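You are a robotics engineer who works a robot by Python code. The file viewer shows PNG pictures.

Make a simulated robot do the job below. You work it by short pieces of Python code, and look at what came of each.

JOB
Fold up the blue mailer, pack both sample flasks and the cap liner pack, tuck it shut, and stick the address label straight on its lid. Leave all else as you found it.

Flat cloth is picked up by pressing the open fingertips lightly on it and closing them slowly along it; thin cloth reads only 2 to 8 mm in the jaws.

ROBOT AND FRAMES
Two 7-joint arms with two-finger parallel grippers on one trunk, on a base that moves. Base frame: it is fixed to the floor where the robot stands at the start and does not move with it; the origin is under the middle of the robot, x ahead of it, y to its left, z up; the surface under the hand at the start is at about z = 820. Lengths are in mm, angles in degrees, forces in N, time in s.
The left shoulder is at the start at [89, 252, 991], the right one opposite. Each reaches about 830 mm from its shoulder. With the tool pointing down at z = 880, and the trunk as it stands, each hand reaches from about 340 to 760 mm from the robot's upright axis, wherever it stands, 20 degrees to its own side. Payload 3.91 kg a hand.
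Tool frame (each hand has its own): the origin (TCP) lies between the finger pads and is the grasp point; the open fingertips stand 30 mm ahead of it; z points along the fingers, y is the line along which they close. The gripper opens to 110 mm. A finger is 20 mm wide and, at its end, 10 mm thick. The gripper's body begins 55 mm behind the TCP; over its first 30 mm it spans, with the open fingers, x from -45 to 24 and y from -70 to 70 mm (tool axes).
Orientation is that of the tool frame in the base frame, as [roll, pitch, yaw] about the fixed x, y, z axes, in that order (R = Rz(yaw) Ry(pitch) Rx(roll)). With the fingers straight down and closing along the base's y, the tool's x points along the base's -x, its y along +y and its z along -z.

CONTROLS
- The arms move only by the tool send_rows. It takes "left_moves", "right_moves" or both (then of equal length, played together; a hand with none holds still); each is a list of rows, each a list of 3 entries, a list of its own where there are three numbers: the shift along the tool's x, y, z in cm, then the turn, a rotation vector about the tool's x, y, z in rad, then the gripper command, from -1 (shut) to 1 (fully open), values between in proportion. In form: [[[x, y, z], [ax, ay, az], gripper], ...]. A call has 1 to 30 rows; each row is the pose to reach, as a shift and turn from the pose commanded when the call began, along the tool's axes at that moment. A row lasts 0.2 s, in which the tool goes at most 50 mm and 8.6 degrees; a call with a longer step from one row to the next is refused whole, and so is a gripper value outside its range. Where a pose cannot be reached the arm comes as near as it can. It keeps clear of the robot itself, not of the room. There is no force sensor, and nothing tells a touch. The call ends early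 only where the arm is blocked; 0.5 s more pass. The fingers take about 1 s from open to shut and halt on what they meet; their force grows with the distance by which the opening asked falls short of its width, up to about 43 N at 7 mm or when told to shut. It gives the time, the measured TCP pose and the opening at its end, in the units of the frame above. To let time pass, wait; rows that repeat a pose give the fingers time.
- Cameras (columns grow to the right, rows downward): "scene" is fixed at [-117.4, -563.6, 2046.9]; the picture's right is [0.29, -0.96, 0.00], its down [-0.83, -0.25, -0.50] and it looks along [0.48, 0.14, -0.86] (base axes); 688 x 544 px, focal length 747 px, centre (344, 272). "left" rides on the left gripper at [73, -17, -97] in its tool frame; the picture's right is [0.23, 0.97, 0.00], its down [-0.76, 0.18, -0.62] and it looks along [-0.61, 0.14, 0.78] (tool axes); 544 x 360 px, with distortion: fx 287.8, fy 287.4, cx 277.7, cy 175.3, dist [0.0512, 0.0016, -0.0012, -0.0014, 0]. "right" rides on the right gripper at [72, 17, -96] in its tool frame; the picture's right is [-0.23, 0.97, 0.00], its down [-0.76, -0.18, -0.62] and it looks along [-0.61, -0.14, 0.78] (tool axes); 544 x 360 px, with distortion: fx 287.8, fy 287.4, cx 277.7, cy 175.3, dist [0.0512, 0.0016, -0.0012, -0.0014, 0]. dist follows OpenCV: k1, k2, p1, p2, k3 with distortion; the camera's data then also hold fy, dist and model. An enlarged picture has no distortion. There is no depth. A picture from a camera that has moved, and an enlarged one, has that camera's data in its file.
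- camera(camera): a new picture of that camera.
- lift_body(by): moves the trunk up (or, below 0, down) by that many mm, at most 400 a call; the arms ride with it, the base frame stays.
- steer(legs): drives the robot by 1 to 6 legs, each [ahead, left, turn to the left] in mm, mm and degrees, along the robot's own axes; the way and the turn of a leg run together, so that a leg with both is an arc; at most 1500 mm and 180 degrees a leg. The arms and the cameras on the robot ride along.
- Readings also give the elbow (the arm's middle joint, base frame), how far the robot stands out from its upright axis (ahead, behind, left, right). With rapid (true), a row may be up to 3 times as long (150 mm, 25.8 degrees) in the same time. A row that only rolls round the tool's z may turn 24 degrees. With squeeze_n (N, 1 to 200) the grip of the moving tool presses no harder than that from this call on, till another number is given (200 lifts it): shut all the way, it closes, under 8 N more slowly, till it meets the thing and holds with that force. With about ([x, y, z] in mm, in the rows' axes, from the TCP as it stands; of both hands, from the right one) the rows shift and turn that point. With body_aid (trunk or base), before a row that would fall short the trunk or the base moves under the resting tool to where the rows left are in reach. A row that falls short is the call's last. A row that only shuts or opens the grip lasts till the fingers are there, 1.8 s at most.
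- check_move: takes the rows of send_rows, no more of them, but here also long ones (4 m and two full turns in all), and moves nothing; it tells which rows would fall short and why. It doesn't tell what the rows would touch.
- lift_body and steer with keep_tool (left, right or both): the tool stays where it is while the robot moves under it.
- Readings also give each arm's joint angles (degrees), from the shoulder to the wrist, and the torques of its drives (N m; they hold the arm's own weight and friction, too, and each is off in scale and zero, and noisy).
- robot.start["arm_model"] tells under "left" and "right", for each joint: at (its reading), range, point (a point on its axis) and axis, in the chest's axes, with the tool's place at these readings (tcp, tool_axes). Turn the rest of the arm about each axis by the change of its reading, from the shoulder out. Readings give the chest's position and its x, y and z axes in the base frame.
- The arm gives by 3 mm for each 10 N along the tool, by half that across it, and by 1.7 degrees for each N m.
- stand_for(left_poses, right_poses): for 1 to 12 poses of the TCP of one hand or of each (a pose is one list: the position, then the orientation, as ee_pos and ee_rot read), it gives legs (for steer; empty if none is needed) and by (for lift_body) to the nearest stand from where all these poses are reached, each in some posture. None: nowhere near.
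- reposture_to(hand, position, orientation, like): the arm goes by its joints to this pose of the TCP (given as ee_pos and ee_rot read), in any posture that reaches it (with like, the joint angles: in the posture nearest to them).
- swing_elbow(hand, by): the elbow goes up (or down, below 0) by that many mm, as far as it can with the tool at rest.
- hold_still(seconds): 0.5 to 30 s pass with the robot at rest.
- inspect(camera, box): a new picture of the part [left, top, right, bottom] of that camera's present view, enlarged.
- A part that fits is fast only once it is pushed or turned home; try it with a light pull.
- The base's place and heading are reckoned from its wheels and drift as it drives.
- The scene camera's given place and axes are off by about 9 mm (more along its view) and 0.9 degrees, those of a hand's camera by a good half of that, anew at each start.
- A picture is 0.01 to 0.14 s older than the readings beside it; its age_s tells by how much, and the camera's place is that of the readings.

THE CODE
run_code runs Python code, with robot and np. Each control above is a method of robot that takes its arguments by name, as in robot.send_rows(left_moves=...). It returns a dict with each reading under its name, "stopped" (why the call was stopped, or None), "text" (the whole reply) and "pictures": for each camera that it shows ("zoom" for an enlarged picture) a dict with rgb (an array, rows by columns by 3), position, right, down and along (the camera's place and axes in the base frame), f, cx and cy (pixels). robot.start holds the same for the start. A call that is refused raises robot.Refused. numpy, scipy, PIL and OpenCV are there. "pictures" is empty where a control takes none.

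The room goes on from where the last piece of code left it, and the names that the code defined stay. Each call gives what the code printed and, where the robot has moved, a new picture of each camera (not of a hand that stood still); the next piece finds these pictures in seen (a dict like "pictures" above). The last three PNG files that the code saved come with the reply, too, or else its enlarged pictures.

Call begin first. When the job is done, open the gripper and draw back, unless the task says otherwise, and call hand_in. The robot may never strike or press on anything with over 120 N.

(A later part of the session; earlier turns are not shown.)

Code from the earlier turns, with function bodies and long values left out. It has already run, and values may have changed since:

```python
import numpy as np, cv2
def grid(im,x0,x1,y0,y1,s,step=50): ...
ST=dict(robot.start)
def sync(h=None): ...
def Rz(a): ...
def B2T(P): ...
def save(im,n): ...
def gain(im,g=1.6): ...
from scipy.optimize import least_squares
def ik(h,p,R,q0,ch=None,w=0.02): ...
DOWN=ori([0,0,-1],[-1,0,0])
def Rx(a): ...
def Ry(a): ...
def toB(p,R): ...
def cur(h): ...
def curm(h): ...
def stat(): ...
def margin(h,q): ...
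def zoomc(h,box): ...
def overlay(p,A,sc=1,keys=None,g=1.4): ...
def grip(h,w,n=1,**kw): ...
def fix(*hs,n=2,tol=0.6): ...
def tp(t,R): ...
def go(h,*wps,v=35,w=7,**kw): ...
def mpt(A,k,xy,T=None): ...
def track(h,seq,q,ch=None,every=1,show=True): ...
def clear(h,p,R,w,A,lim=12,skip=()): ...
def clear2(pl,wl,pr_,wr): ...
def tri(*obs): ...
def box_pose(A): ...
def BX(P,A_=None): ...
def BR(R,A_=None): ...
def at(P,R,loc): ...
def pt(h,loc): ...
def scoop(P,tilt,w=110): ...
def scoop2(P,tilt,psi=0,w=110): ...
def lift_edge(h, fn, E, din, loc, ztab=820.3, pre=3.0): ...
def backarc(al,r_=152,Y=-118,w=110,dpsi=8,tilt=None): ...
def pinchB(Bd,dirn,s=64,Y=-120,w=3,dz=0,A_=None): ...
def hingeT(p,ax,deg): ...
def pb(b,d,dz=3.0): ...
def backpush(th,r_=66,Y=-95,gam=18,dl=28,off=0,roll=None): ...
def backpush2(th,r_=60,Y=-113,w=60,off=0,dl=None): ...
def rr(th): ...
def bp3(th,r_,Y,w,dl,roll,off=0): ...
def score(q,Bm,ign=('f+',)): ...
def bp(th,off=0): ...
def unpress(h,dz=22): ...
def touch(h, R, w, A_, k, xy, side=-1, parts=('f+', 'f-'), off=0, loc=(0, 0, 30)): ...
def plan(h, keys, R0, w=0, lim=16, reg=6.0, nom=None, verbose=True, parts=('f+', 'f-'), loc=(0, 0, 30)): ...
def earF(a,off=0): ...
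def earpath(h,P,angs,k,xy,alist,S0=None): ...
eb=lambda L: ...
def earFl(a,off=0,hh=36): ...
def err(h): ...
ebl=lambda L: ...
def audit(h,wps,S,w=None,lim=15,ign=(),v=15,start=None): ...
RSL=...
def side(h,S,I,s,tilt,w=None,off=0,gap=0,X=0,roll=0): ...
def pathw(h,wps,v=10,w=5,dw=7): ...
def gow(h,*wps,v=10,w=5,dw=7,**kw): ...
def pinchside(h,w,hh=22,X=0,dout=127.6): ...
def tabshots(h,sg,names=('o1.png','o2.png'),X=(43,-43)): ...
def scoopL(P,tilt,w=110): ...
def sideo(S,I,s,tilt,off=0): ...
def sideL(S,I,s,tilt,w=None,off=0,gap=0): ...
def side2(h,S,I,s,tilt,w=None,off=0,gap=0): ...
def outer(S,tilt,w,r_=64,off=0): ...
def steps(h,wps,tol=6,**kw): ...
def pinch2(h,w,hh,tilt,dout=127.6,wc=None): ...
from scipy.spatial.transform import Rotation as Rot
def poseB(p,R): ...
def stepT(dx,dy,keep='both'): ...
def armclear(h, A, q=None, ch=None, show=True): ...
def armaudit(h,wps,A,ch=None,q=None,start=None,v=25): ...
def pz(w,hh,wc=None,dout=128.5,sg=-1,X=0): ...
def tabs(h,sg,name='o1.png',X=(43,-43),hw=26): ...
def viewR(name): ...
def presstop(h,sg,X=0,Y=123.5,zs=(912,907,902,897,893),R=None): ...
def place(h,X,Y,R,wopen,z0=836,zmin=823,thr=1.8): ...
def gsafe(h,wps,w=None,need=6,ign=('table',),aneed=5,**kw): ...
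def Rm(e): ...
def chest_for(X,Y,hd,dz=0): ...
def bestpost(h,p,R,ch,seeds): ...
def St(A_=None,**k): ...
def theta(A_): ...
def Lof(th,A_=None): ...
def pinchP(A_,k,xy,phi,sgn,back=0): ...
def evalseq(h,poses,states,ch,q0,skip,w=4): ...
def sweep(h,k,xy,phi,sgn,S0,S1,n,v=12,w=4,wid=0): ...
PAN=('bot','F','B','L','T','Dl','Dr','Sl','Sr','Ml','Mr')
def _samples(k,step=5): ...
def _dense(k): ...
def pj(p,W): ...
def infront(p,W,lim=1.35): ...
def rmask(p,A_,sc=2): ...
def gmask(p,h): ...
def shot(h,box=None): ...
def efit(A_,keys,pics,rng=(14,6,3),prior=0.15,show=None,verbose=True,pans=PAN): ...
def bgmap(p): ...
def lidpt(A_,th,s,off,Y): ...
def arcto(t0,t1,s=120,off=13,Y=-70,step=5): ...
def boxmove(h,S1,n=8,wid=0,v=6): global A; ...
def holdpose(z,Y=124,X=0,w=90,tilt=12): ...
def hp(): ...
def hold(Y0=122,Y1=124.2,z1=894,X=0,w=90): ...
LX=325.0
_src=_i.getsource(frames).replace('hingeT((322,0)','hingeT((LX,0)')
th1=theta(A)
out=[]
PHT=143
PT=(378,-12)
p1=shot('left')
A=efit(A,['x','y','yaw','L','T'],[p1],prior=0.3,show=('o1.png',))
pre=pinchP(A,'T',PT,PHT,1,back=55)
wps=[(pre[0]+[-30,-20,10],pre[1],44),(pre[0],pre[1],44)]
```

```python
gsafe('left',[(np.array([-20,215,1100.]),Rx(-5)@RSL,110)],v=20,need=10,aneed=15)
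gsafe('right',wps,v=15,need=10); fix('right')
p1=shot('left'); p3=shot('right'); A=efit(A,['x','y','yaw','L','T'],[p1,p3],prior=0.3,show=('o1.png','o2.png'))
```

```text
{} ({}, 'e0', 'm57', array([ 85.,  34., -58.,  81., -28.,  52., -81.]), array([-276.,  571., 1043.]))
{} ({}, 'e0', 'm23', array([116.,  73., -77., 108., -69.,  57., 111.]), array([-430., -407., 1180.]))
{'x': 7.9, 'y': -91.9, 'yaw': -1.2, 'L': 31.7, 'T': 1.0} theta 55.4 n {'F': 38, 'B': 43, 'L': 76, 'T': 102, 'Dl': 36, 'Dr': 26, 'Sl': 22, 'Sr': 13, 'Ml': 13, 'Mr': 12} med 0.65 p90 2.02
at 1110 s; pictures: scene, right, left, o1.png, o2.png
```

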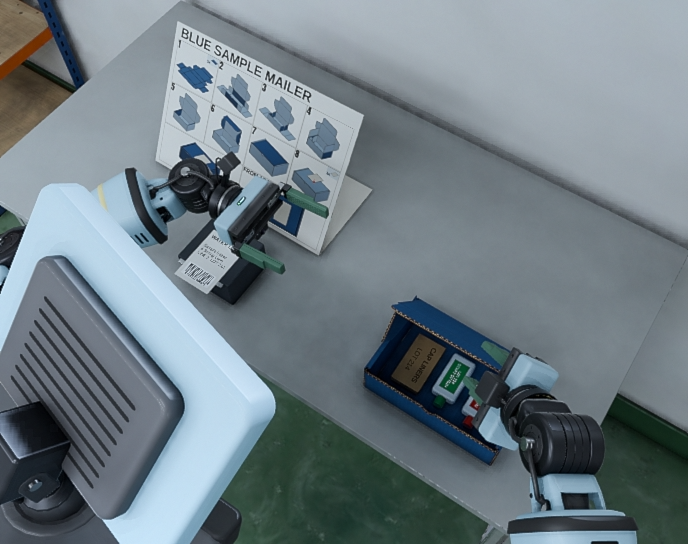

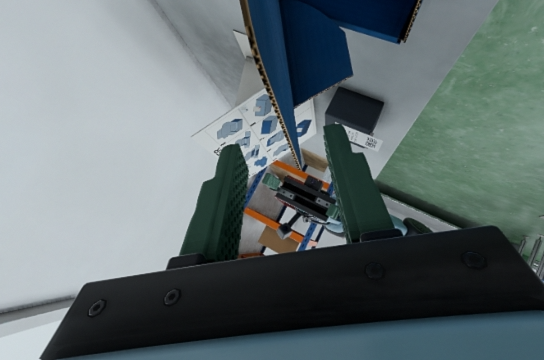

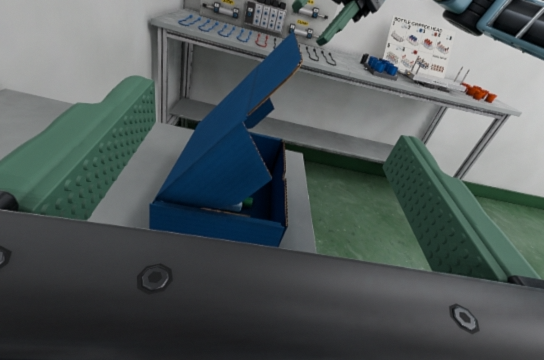

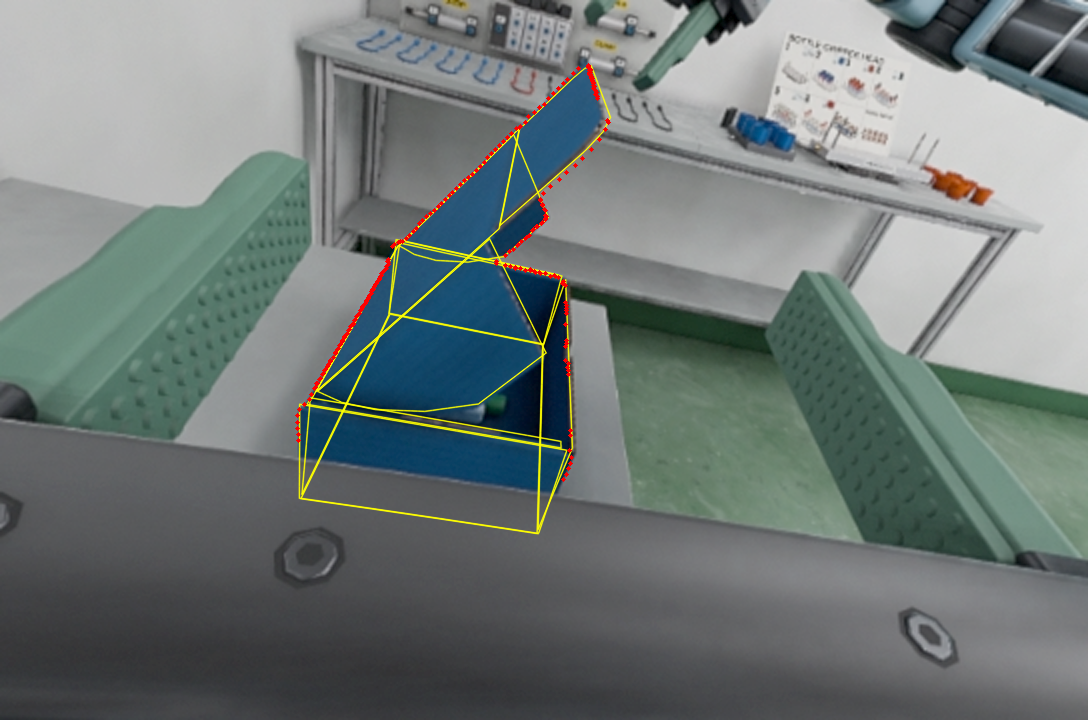

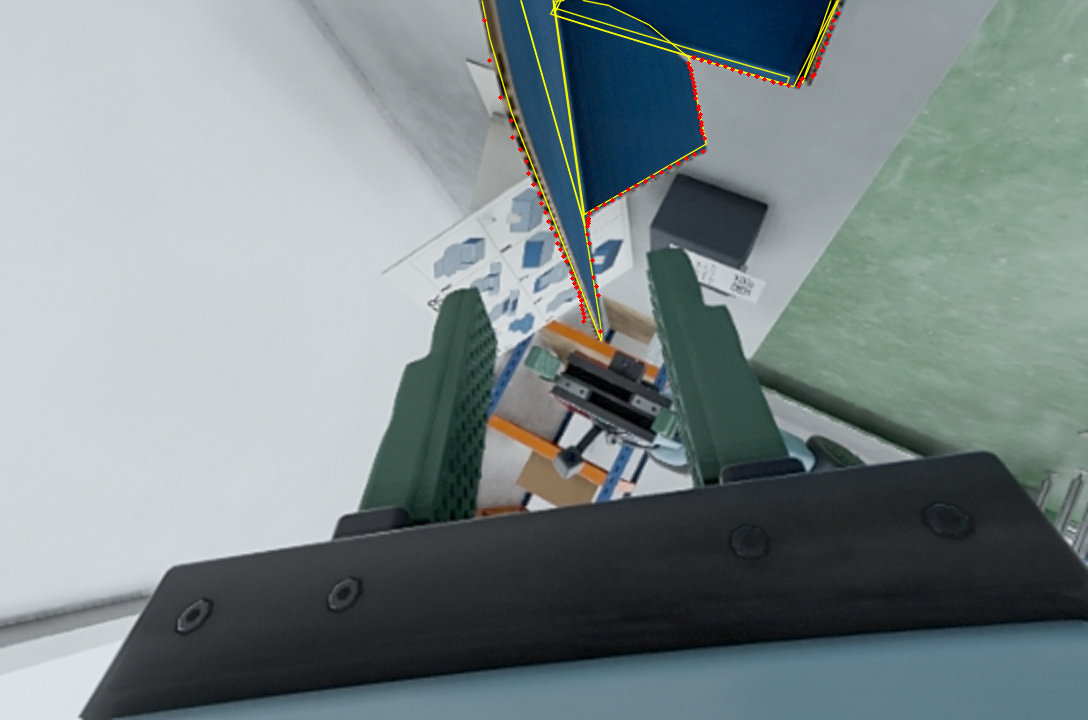

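```python
P0=pinchP(A,'T',PT,PHT,1); pre=pinchP(A,'T',PT,PHT,1,back=45)
go('right',(*pre,34),v=8); go('right',(*P0,34),v=8); fix('right')
gow('right',(*P0,8),dw=6); grip('right',0,3,squeeze_n=20); print('w',ST['right_grip_width'],err('right'))
if ST['right_grip_width']>1.5:
    S1=St(B=90,T=60); S1['L']=Lof(76,S1)
    A=sweep('right','T',PT,PHT,1,A,S1,14,w=4.5); print(err('right'),ST['right_grip_width'])
    p1=shot('left'); A2=efit(A,['x','y','yaw','B','L','T'],[p1],prior=0.3,show=('o1.png',)); stat()
```

```text
w 2.2 [-1.1  1.1  1.1]
[-1.6 -0.5  1.9] 2.4
{'x': 9.1, 'y': -68.8, 'yaw': 0.1, 'B': 100.9, 'L': -4.2, 'T': 66.5} theta 83.4 n {'L': 16, 'T': 31, 'Dl': 2, 'Sr': 10, 'Mr': 11} med 0.89 p90 2.35
left tcp [ -18.7  213.1 1099.5] tip [ -18.8  183.2 1102.1] err [ 1.3 -1.9 -0.5] aerr [ 0.1  0.3 -0.2] w 109.6 q [ 84.7  33.1 -57.2  79.3 -28.3  52.2 -80.8]
right tcp [ -25.2 -121.9 1084.7] tip [  -1.8 -104.4 1077.8] err [-1.6 -0.5  1.9] aerr [-0.1  0.5 -0.2] w 2.4 q [ 116.5   72.7 -100.8  113.1 -117.3    6.3  125.4]
at 1120 s; pictures: scene, right, o1.png
```

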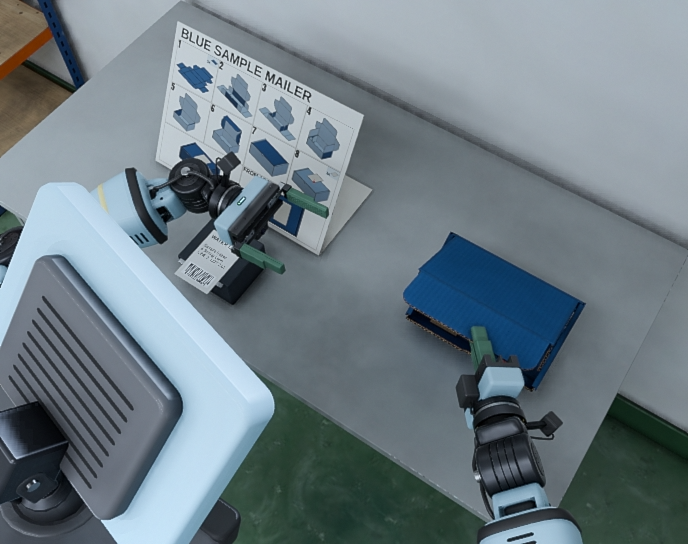

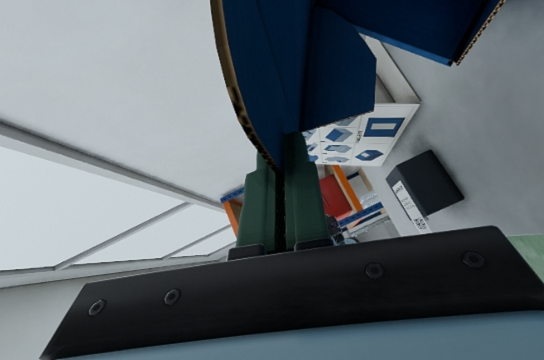

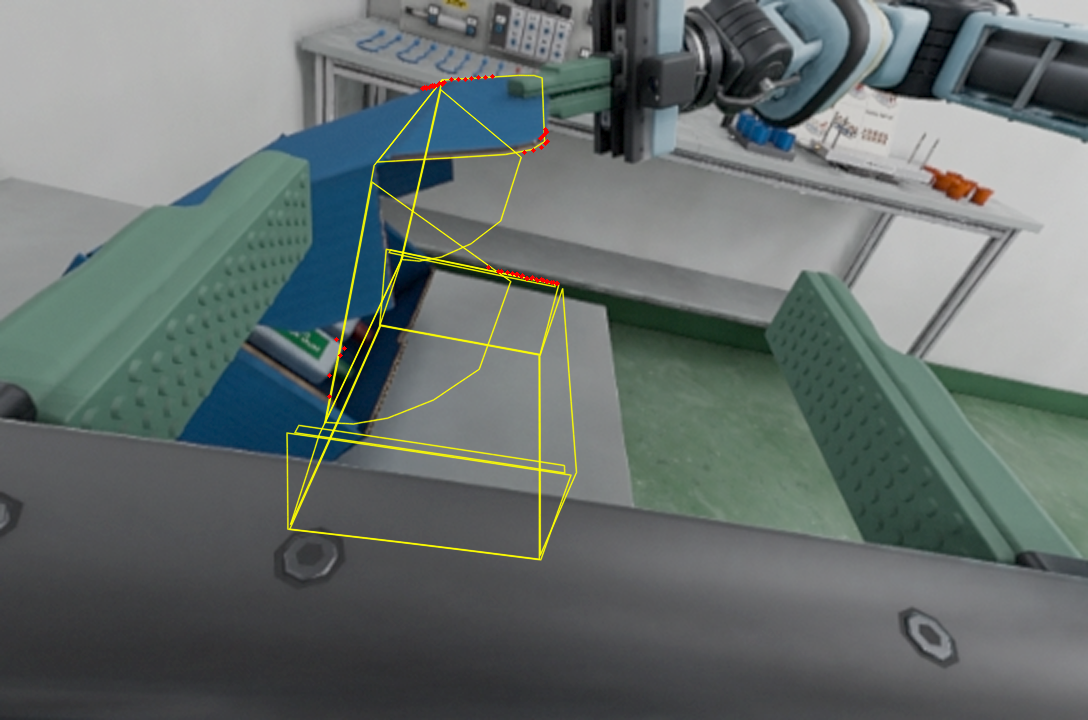

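```python
S0=St(B=92.9,T=1.0,L=31.7); Smid={k:(A[k]+S0[k])/2 for k in A}
ps=zoomc('scene',[380,210,610,410]); save(ps['rgb'],'o1.png')
A=sweep('right','T',PT,PHT,1,A,Smid,14,w=2.2,v=5); print(err('right'),ST['right_grip_width'])
p1=shot('left'); save(overlay(p1,A,2,keys=PAN),'o2.png')
```

```text
[0.8 0.4 1.1] 2.2
at 1124 s; pictures: scene, right, o1.png, o2.png
```

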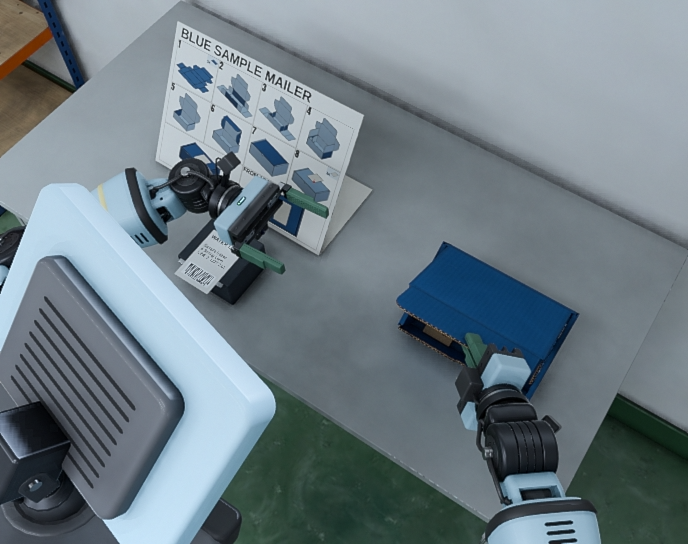

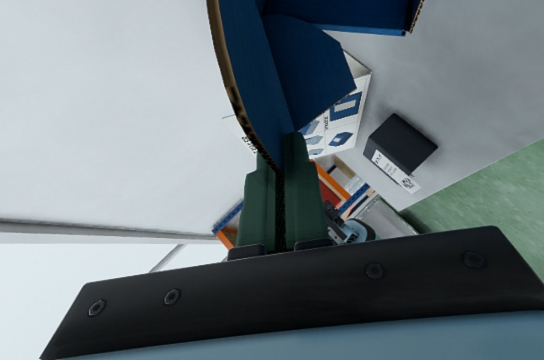

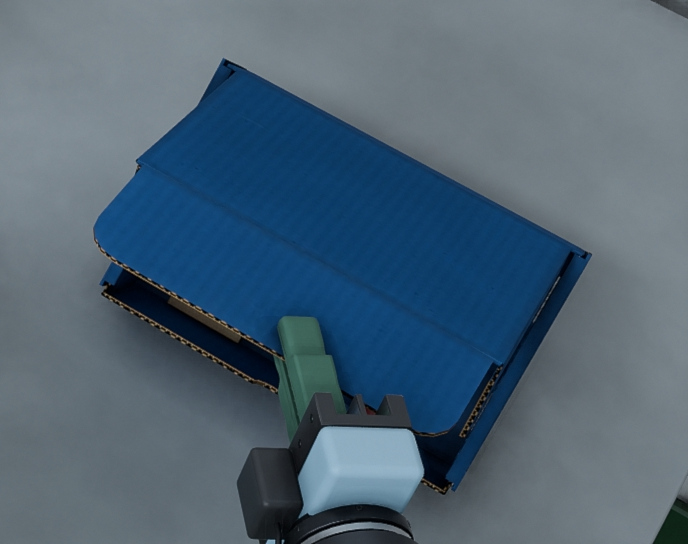

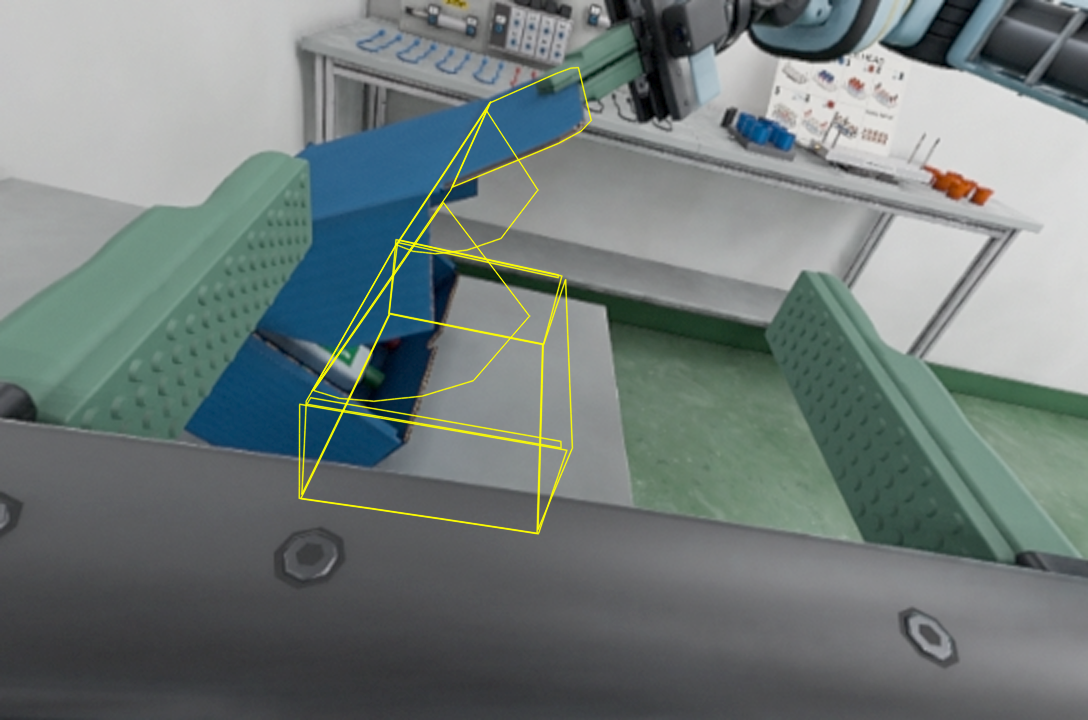

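```python
_src=_src.replace("T={'bot':W}","""if A.get('pitch',0):
        M=np.eye(4); M[:3,:3]=Ry(-A['pitch']); e=np.array([-83,0,-1.5]); M[:3,3]=e-M[:3,:3]@e; W=W@M
    T={'bot':W}"""); exec(_src)
A['pitch']=0
ps=shot('scene',[380,210,610,410]); p3=shot('right'); ps['h']=None
A2=St(pitch=25,x=120,B=92,T=0); A2['L']=Lof(60,A2)
tuckpts=lambda S_:mpt(S_,'T',[(378,-12),(401,90),(401,-90),(LX,0)])
goal=tuckpts(A)
def f(x):
    S_=St(A2,x=x[0],pitch=x[1],L=x[2],T=x[3]); 
    return np.r_[(tuckpts(S_)-goal).ravel(),(pj(p1,mpt(S_,'Sl',[(82.5,125.6,-1.5),(-82.5,209,-1.5)]))*2+0.5-np.array([[186,428],[405,445]])).ravel()]
s=least_squares(f,[120,25,30,0]); print(s.x,np.abs(s.fun).max()); A2.update(x=s.x[0],pitch=s.x[1],L=s.x[2],T=s.x[3])
A2=efit(A2,['x','y','yaw','pitch','L','T'],[p1,p3],prior=0.2,show=('o1.png','o2.png'))
print(pinchP(A2,'T',PT,PHT,1)[0]-cur('right')[0])
```

```text
[98.7 15.5 33.   3.4] 54.66252580031977
{'x': 162.0, 'y': -94.4, 'yaw': -1.4, 'pitch': 33.6, 'L': 27.6, 'T': -8.1} theta 60.4 n {'F': 26, 'L': 27, 'T': 20, 'Dl': 33, 'Dr': 20, 'Sr': 5, 'Mr': 5, 'Sl': 16, 'Ml': 13} med 0.54 p90 2.12
[1.9 1.5 1.3]
at 1124 s; pictures: o1.png, o2.png
```

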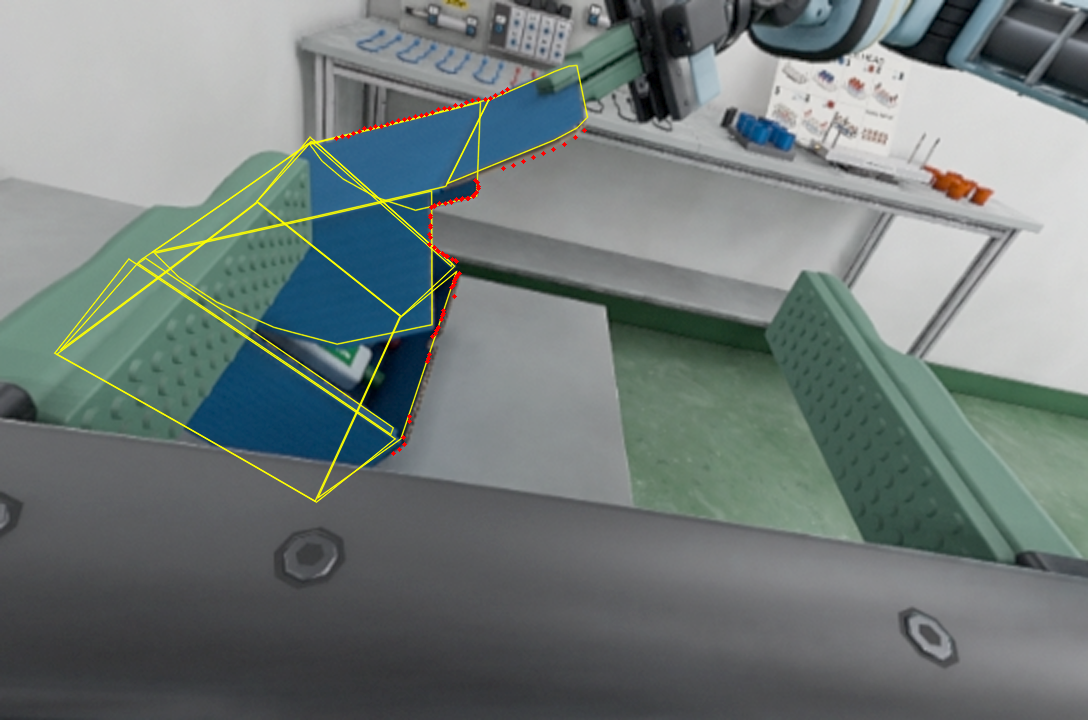

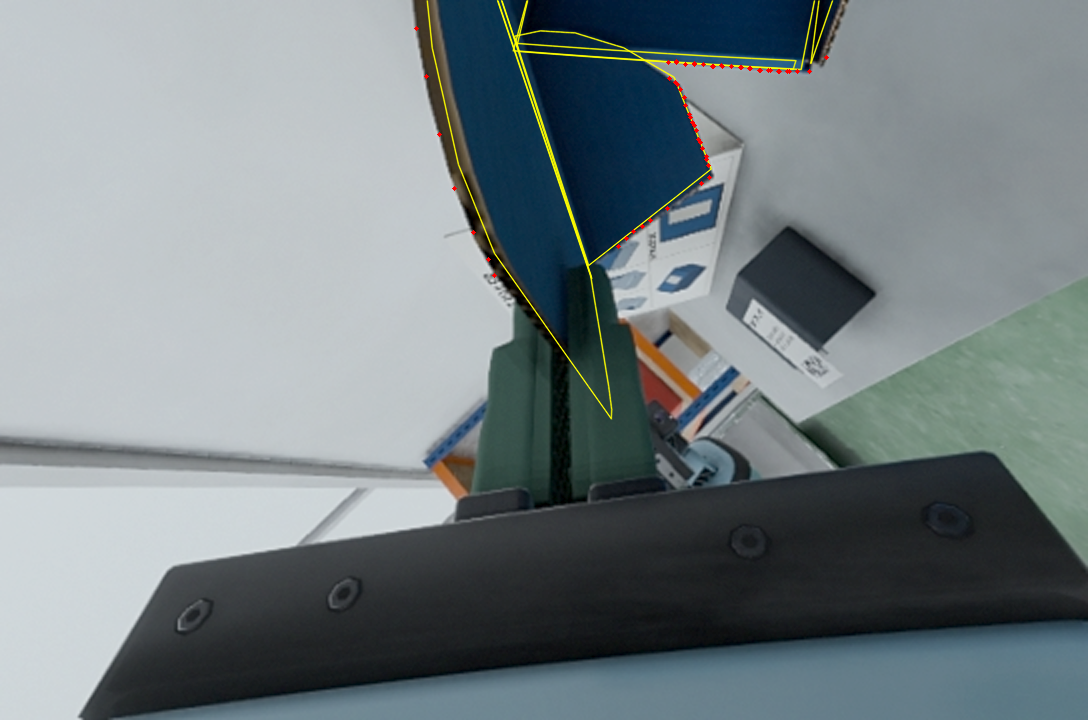

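```python
A=A2
p,R=cur('right'); pm,Rmod=pinchP(A,'T',PT,PHT,1); dloc=Rmod.T@(p-pm); dR=Rmod.T@R; print(dloc,Rot.from_matrix(dR).as_rotvec(degrees=True))
def sweep2(S0,S1,n,v=5,w=2):
    wps=[]
    for t in np.linspace(0,1,n+1)[1:]:
        S_={kk:S0[kk]+(S1[kk]-S0[kk])*t for kk in S0}; pm,Rq_=pinchP(S_,'T',PT,PHT,1); wps.append((pm+Rq_@dloc,Rq_@dR,0))
    go('right',*wps,v=v,w=w); return S1
S1=St(pitch=14,x=150,T=-7); A=sweep2(A,S1,12); print(err('right'))
p1=shot('left'); p3=shot('right'); A2=efit(A,['x','yaw','pitch','L','T'],[p1,p3],prior=0.2,show=('o1.png',))
```

```text
[ 0.8  2.1 -1.6] [-0.3 -0.2  0. ]
[-1.3 -0.1  0.3]
{'x': 109.1, 'yaw': -0.9, 'pitch': 6.2, 'L': 23.9, 'T': 6.5} theta 64.1 n {'F': 34, 'L': 3, 'T': 22, 'Dr': 57, 'Sr': 11, 'Mr': 16, 'Dl': 29, 'Sl': 19, 'Ml': 16} med 0.59 p90 1.58
at 1129 s; pictures: scene, right, o1.png
```

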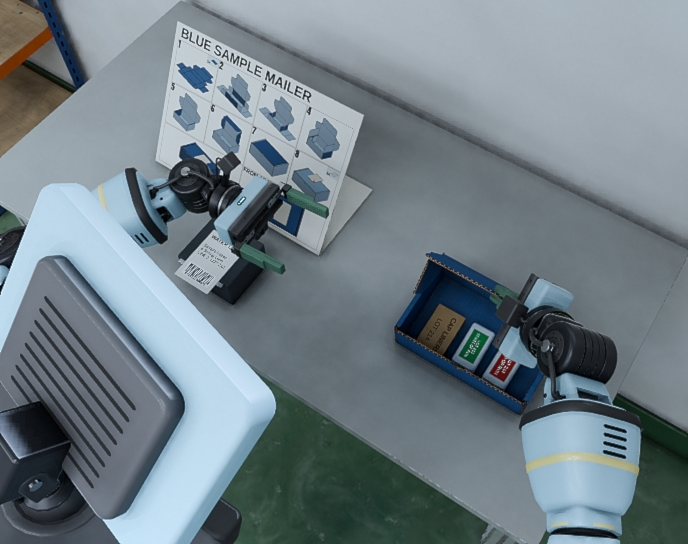

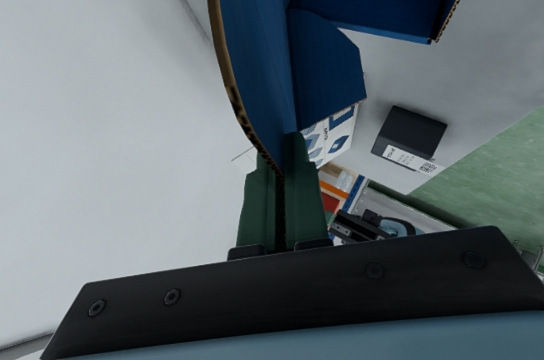

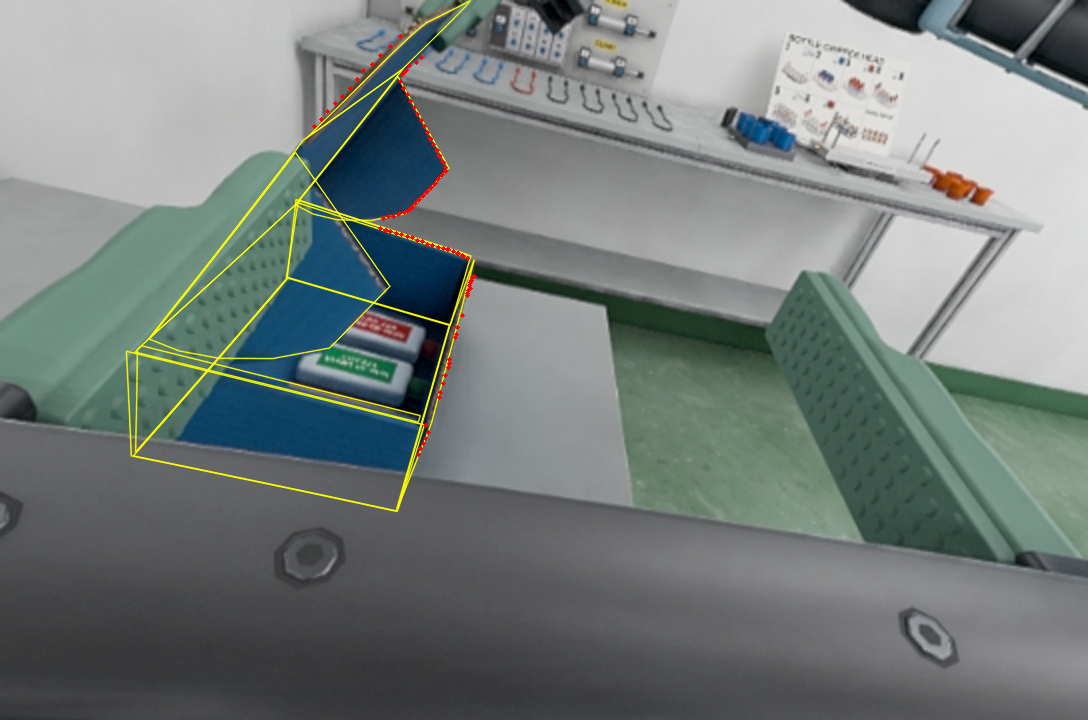

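```python
A=A2
p,R=cur('right'); pm,Rmod=pinchP(A,'T',PT,PHT,1); dloc=Rmod.T@(p-pm); dR=Rmod.T@R; print(dloc,Rot.from_matrix(dR).as_rotvec(degrees=True))
S1=St(pitch=0,x=100,T=8); S1['L']=Lof(61); A=sweep2(A,S1,6)
S1=St(x=5,T=6); A=sweep2(A,S1,12,v=8); print(err('right'))
p1=shot('left'); p3=shot('right'); A2=efit(A,['x','y','yaw','pitch','L','T'],[p1,p3],prior=0.2,show=('o1.png',))
```

```text
[-0.5 -0.6 -0.6] [-1.6  0.1  1.6]
[-1.5  1.1  0.2]
{'x': 14.0, 'y': -92.7, 'yaw': -1.3, 'pitch': 1.4, 'L': 28.8, 'T': 1.8} theta 59.2 n {'F': 26, 'B': 48, 'L': 76, 'T': 18, 'Dl': 29, 'Dr': 38, 'Sl': 23, 'Sr': 16, 'Mr': 13, 'Ml': 13} med 0.52 p90 1.53
at 1134 s; pictures: scene, right, o1.png
```

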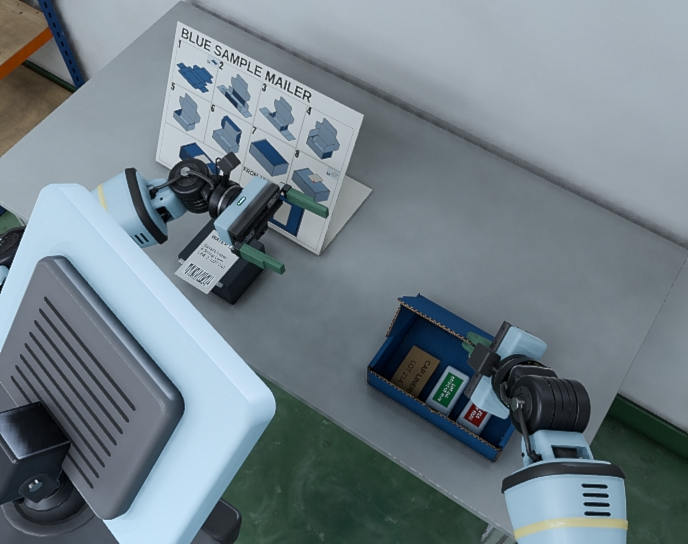

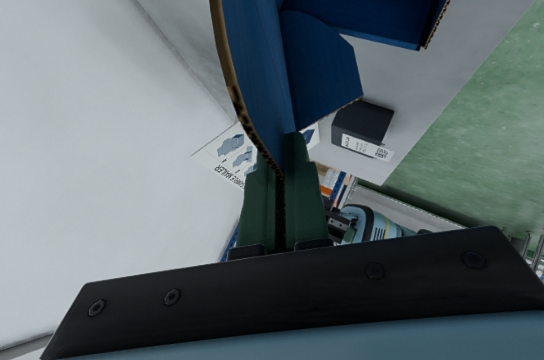

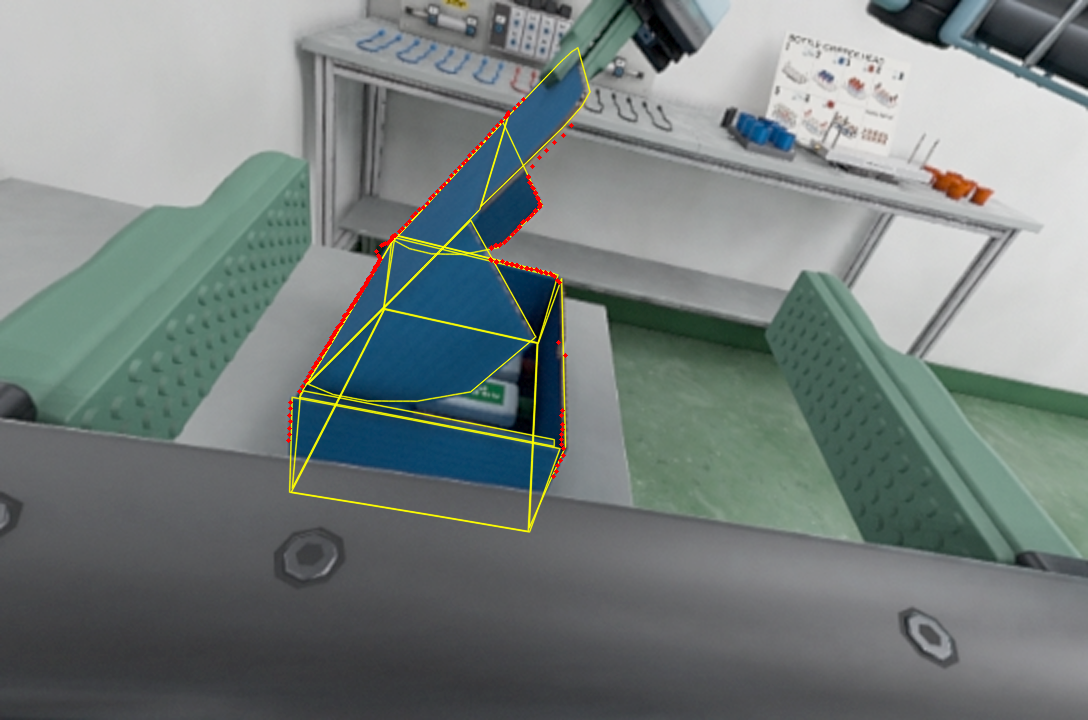

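```python
A=St(A2,pitch=0,x=12,T=3); A['L']=Lof(59.5)
p,R=cur('right'); pm,Rmod=pinchP(A,'T',PT,PHT,1); dloc=Rmod.T@(p-pm); dR=Rmod.T@R; print(dloc,Rot.from_matrix(dR).as_rotvec(degrees=True))
S1=St(B=90.5); S1['L']=Lof(80,S1)
for st,ths in (((-602,158,0,25),(60,70,80)),((-520,30,0,25),(80,90)),((-430,-80,0,25),(80,90,104))):
    sts=[St(S1,L=Lof(t,S1)) for t in ths]
    print(st,evalseq('right',[pinchP(S_,'T',PT,PHT,1) for S_ in sts],sts,chest_for(*st),ST['right_joint angles'],('f+:T','f-:T')))
A=sweep2(A,S1,8,v=8,w=2.5); print(err('right'))
p1=shot('left'); p3=shot('right'); A2=efit(A,['x','y','yaw','pitch','B','L','T'],[p1,p3],prior=0.25,show=('o1.png',)); stat()
```

```text
[-0.8  2.9 -4.6] [-0.6 -0.1  0.4]
(-602, 158, 0, 25) ('e0 m36', array([ 134.,   65., -101.,  100.,  -64.,   50.,  109.]), array([131.,  42., -95.,  59., -51.,  78., 103.]), {})
(-520, 30, 0, 25) ('e0 m32', array([ 138.,   45., -102.,   92.,  -55.,   60.,  128.]), array([134.,  35., -99.,  71., -48.,  73., 123.]), {})
(-430, -80, 0, 25) ('e0 m18', array([ 147.,   38., -106.,  111.,  -62.,   46.,  154.]), array([133.,  23., -99.,  68., -41.,  75., 136.]), {})
[0.2 1.  0.3]
{'x': 30.0, 'y': -94.3, 'yaw': -1.1, 'pitch': 1.9, 'B': 93.2, 'L': 9.3, 'T': 1.1} theta 77.5 n {'F': 33, 'B': 3, 'L': 18, 'T': 19, 'Dl': 37, 'Dr': 65, 'Sl': 29, 'Sr': 9, 'Ml': 21, 'Mr': 13} med 0.63 p90 1.99
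left tcp [ -18.7  213.2 1099.5] tip [ -18.8  183.3 1102. ] err [ 1.3 -1.8 -0.5] aerr [ 0.2  0.3 -0.2] w 109.6 q [ 85.1  33.3 -57.1  79.7 -28.4  52.  -80.4]
right tcp [  44.  -124.6 1142.3] tip [  49.7 -106.6 1119. ] err [0.2 1.  0.3] aerr [ 0.2 -0.4 -0.1] w 2.1 q [ 132.    41.  -102.    58.4  -45.6   75.8  100.8]
at 1138 s; pictures: scene, right, o1.png
```

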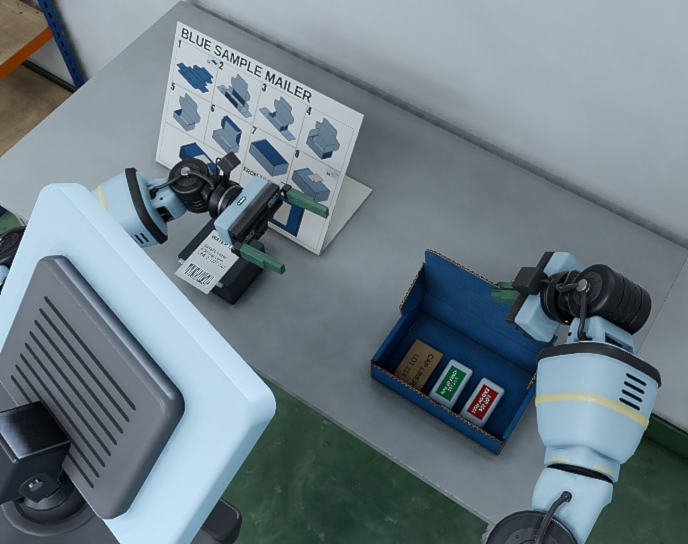

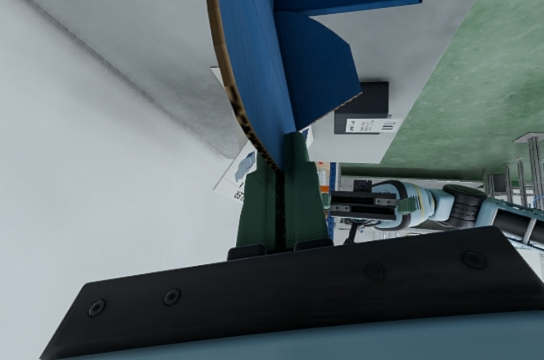

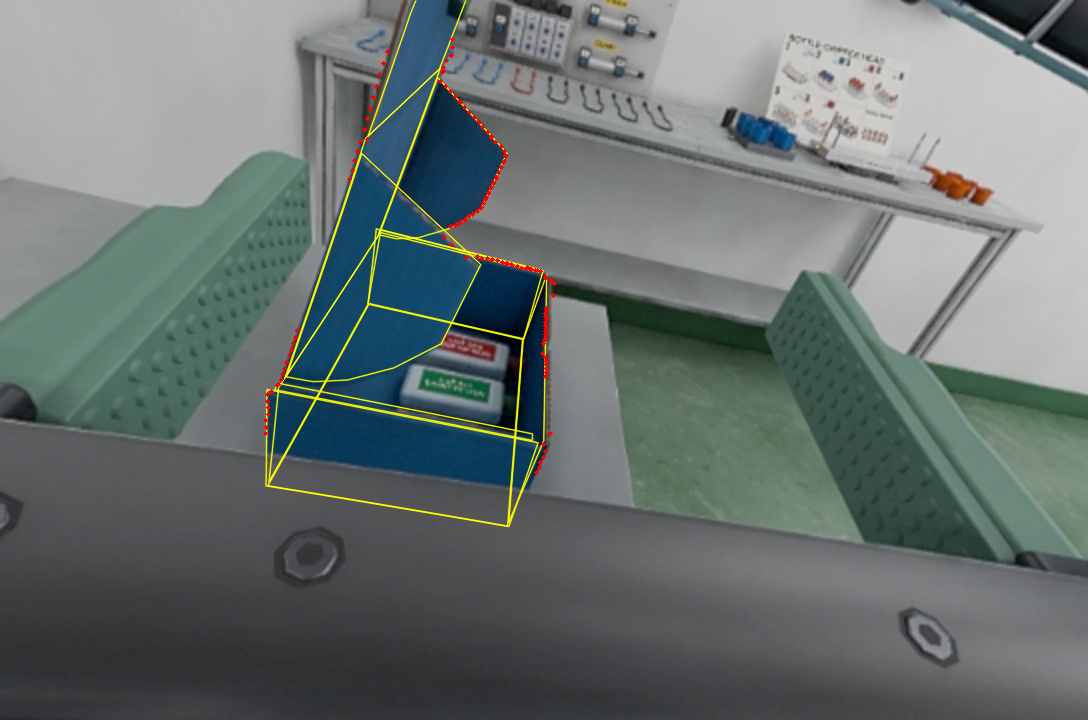

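```python
p,R=cur('right'); go('right',(p-[0,0,4],R,0),v=2)
stepT(90,-125,keep='both'); stepT(82,-115,keep='both')
p1=shot('left'); p3=shot('right'); A2=efit(St(A2,pitch=0.5),['x','y','yaw','pitch','B','L','T'],[p1,p3],prior=0.25); 
A=St(A2,pitch=0); A=efit(A,['x','y','yaw','B','L','T'],[p1,p3],prior=0.25,show=('o1.png',))
p,R=cur('right'); pm,Rmod=pinchP(A,'T',PT,PHT,1); dloc=Rmod.T@(p-pm); dR=Rmod.T@R; print(dloc,Rot.from_matrix(dR).as_rotvec(degrees=True)); stat()
```

```text
step 90 -125 t 3.7 None axis [-517.1   35.5] -17.2 []
step 82 -115 t 3.6 None axis [-431.4  -82.6] -17.6 []
{'x': 27.6, 'y': -96.1, 'yaw': -1.2, 'pitch': 2.0, 'B': 93.1, 'L': 9.2, 'T': -2.7} theta 77.6 n {'F': 51, 'B': 3, 'L': 23, 'T': 16, 'Dr': 66, 'Sl': 29, 'Sr': 10, 'Ml': 21, 'Mr': 15, 'Dl': 36} med 0.49 p90 1.17
{'x': 24.7, 'y': -95.0, 'yaw': -1.4, 'B': 93.0, 'L': 11.1, 'T': -1.1} theta 75.9 n {'F': 53, 'B': 3, 'L': 23, 'T': 21, 'Dl': 20, 'Dr': 63, 'Sl': 28, 'Sr': 15, 'Ml': 21, 'Mr': 17} med 0.65 p90 2.64
[-1.5  2.3 -4.2] [-0.5 -0.1  0.6]
left tcp [ -18.   212.3 1098.6] tip [ -18.2  182.4 1101.2] err [0. 0. 0.] aerr [0. 0. 0.] w 109.6 q [ 53.   80.6 -37.5 106.   -2.7  68.3 -97.4]
right tcp [  42.1 -126.9 1139.7] tip [  47.7 -108.9 1116.3] err [0. 0. 0.] aerr [0. 0. 0.] w 2.1 q [ 150.3   34.3 -114.   109.6  -55.    41.1  148.7]
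at 1146 s; pictures: scene, o1.png
```

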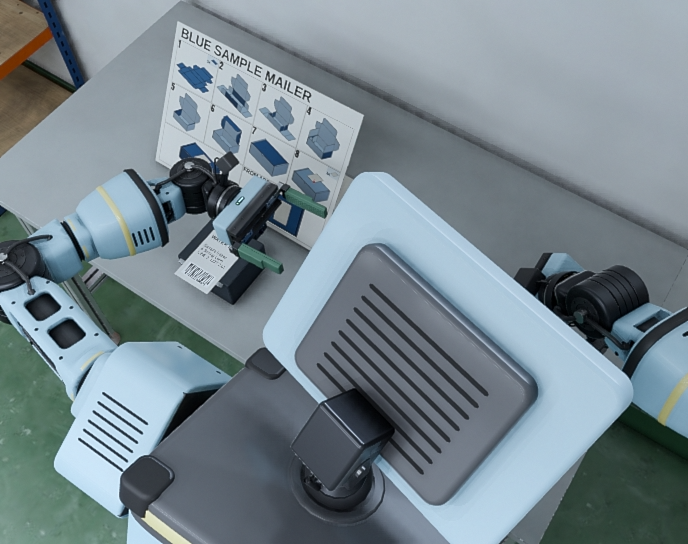

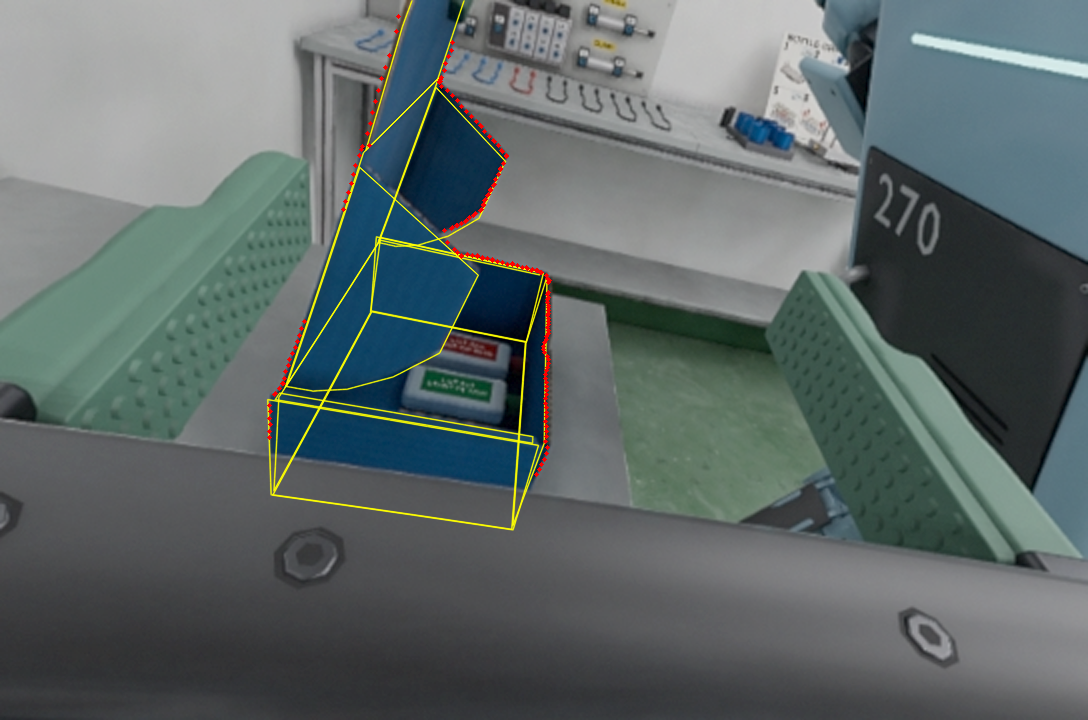

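```python
p,R=cur('right')
for dz in (2,4,6,8):
    go('right',(p-[0,0,dz],R,0),v=2); e=err('right'); print(dz,curm('right')[0].round(1),e)
    if e[2]>2.5: break
p1=shot('left'); p3=shot('right'); A2=efit(St(A2,pitch=0.5),['x','y','yaw','pitch','B','L','T'],[p1,p3],prior=0.25)
```

```text
2 [  43.9 -126.9 1137.4] [ 1.9  0.  -0.3]
4 [  44.2 -127.4 1136.6] [ 2.1 -0.5  0.9]
6 [  43.9 -127.4 1136.5] [ 1.8 -0.5  2.8]
{'x': 26.5, 'y': -98.3, 'yaw': -1.5, 'pitch': 0.3, 'B': 92.8, 'L': 11.5, 'T': -2.3} theta 75.7 n {'F': 44, 'B': 3, 'L': 23, 'T': 17, 'Dl': 33, 'Dr': 67, 'Sl': 29, 'Sr': 16, 'Ml': 21, 'Mr': 17} med 0.43 p90 1.41
at 1147 s; pictures: scene, right
```

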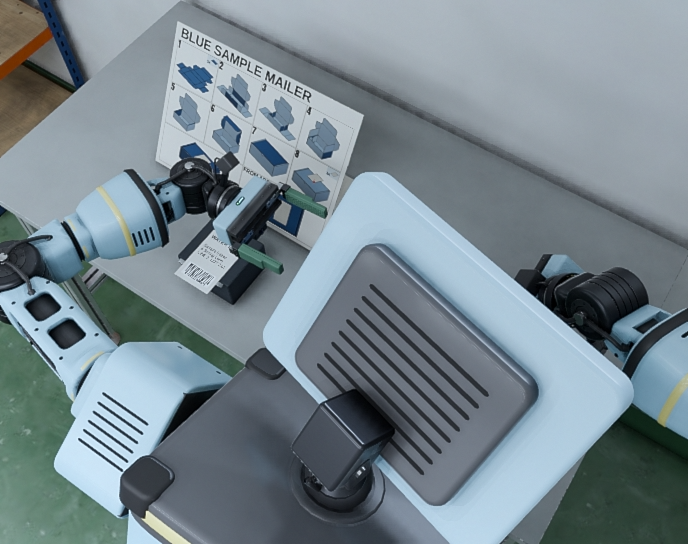

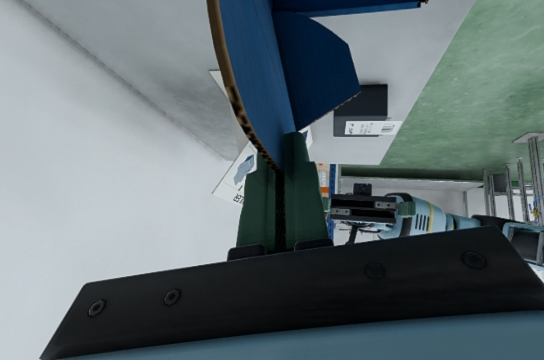

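```python
go('right',(p-[0,0,4],R,0),v=2)
A=St(A2,pitch=0)
p,R=cur('right'); pm,Rmod=pinchP(A,'T',PT,PHT,1); dloc=Rmod.T@(p-pm); dR=Rmod.T@R; print(dloc,Rot.from_matrix(dR).as_rotvec(degrees=True))
S1=St(B=90,T=0,x=A['x']-8); S1['L']=Lof(104,S1)
A=sweep2(A,S1,10,v=8,w=2.5); print(err('right'),np.round(ST['right_joint angles']))
p1=shot('left'); p3=shot('right'); A2=efit(A,['x','y','yaw','pitch','B','L','T'],[p1,p3],prior=0.25,show=('o1.png',))
```

```text
[-2.   6.2  0.5] [ 0.3 -0.1 -0.2]
[1.5 2.4 2.3] [ 133.   17. -105.   59.  -33.   77.  131.]
{'x': 43.9, 'y': -95.9, 'yaw': -1.3, 'pitch': 0.3, 'B': 91.4, 'L': -6.5, 'T': -6.7} theta 95.1 n {'F': 48, 'L': 10, 'T': 13, 'Dr': 75, 'Sl': 6, 'Sr': 24, 'Mr': 27, 'Dl': 33, 'Ml': 4} med 0.55 p90 1.52
at 1152 s; pictures: scene, right, o1.png
```

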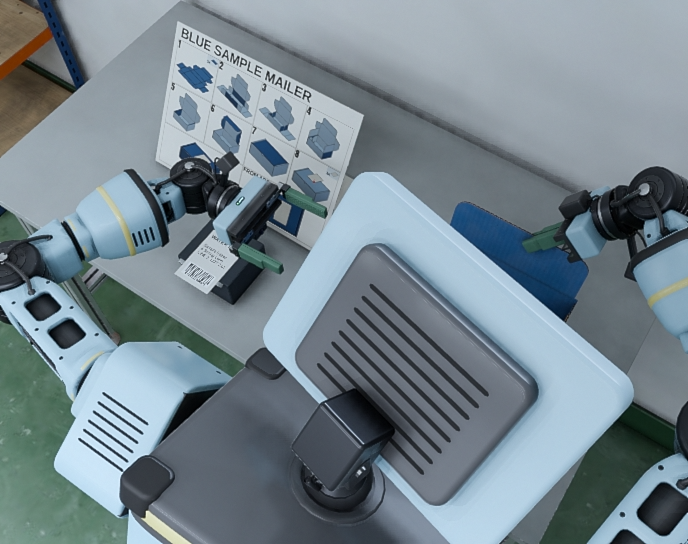

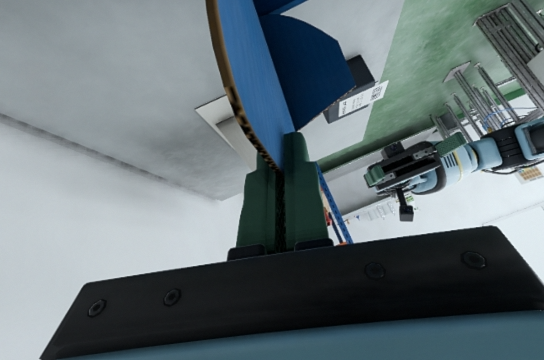

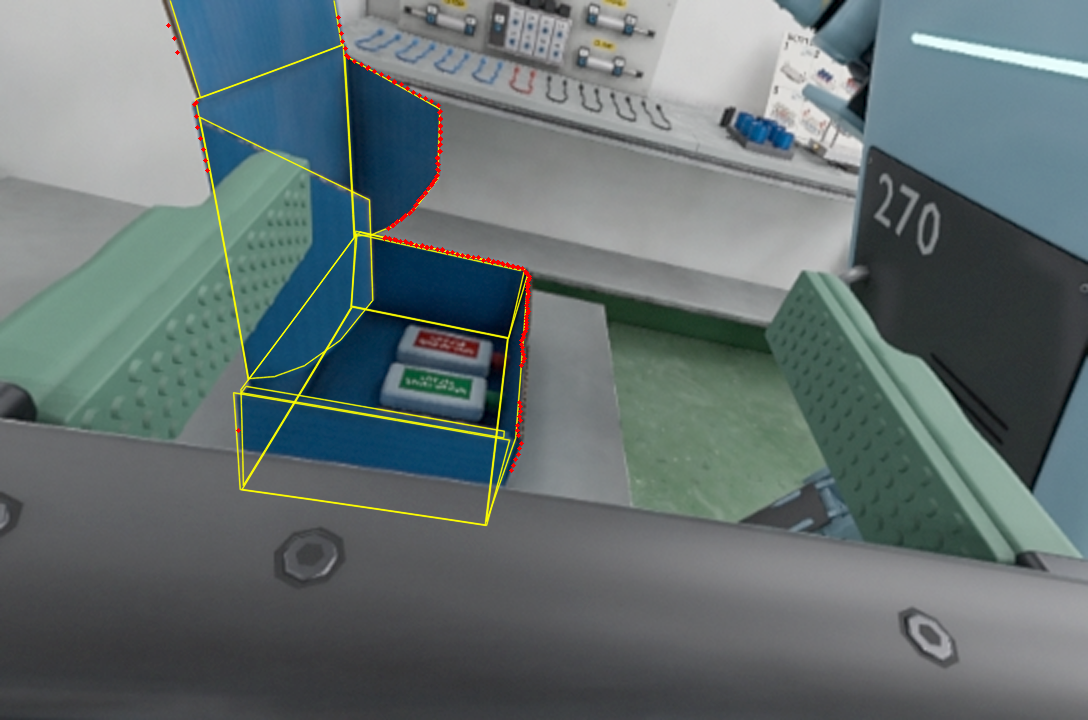

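```python
A=St(A2,pitch=0)
gsafe('left',[(np.array([-20,170,1040.]),Rx(-35)@Rz(90)@DOWN,80)],v=20,need=10,aneed=15)
Rt=BR(Ry(-10)@DOWN)
gsafe('left',[(np.array([-20,110,1030.]),Rz(20)@DOWN,80)],v=20,need=10,aneed=15)
wps=[(tp(BX([-50,5,965]),Rt),Rt,80)]
print(clear2(wps[0][:2],80,cur('right'),3))
gsafe('left',wps,v=20,need=10,aneed=15); fix('left')
p1=shot('left'); p3=shot('right'); A=efit(A,['x','y','yaw','L'],[p1,p3],prior=0.3,show=('o1.png',)); stat()
def orthoB(p,x0,x1,y0,y1,z,s=4,step=20):
    xs=x1-np.arange(int((x1-x0)*s))/s; ys=y1-np.arange(int((y1-y0)*s))/s; XX,YY=np.meshgrid(xs,ys,indexing='ij'); o,Rb=box_pose(A)
    W=np.stack([XX.ravel(),YY.ravel(),np.full(XX.size,z)],1)@Rb.T+o; uv=pj(p,W).astype(np.float32); uv[~infront(p,W,2)]=-100
    return grid(cv2.remap(gain(np.ascontiguousarray(p['rgb'])),uv[:,0].reshape(XX.shape),uv[:,1].reshape(XX.shape),cv2.INTER_CUBIC),x0,x1,y0,y1,s,step)
save(orthoB(p1,-90,90,-130,130,843),'o2.png')
```

```text
{} ({}, 'e0', 'm23', array([ 82.,  71., -48., 121., -69.,  79., -43.]), array([-246.,  474., 1118.]))
{} ({}, 'e0', 'm21', array([120.,  50., -88., 123., -83.,  94., -85.]), array([-130.,  397., 1195.]))
98
{} ({}, 'e0', 'm17', array([125.,  14., -99., 110., -92.,  82., -84.]), array([ -45.,  217., 1226.]))
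{'x': 40.7, 'y': -97.3, 'yaw': -0.5, 'L': -6.4} theta 95.1 n {'F': 13, 'Dr': 4, 'Sl': 19, 'Ml': 11, 'T': 5, 'Dl': 28} med 0.64 p90 3.28
left tcp [-11.4 -89.7 993.1] tip [ -6.3 -89.8 963.5] err [-0.2 -0.1 -1.4] aerr [ 0.2  0.2 -0.2] w 79.6 q [ 110.9   14.6  -84.6  109.7 -100.9   96.2  -86.5]
right tcp [ 152.9 -127.7 1140.3] tip [ 147.8 -109.3 1117.1] err [1.5 2.3 2.3] aerr [ 0.2 -0.2 -0.1] w 2.2 q [ 133.1   17.5 -105.1   59.3  -32.9   77.1  130.9]
at 1161 s; pictures: scene, left, o1.png, o2.png
```

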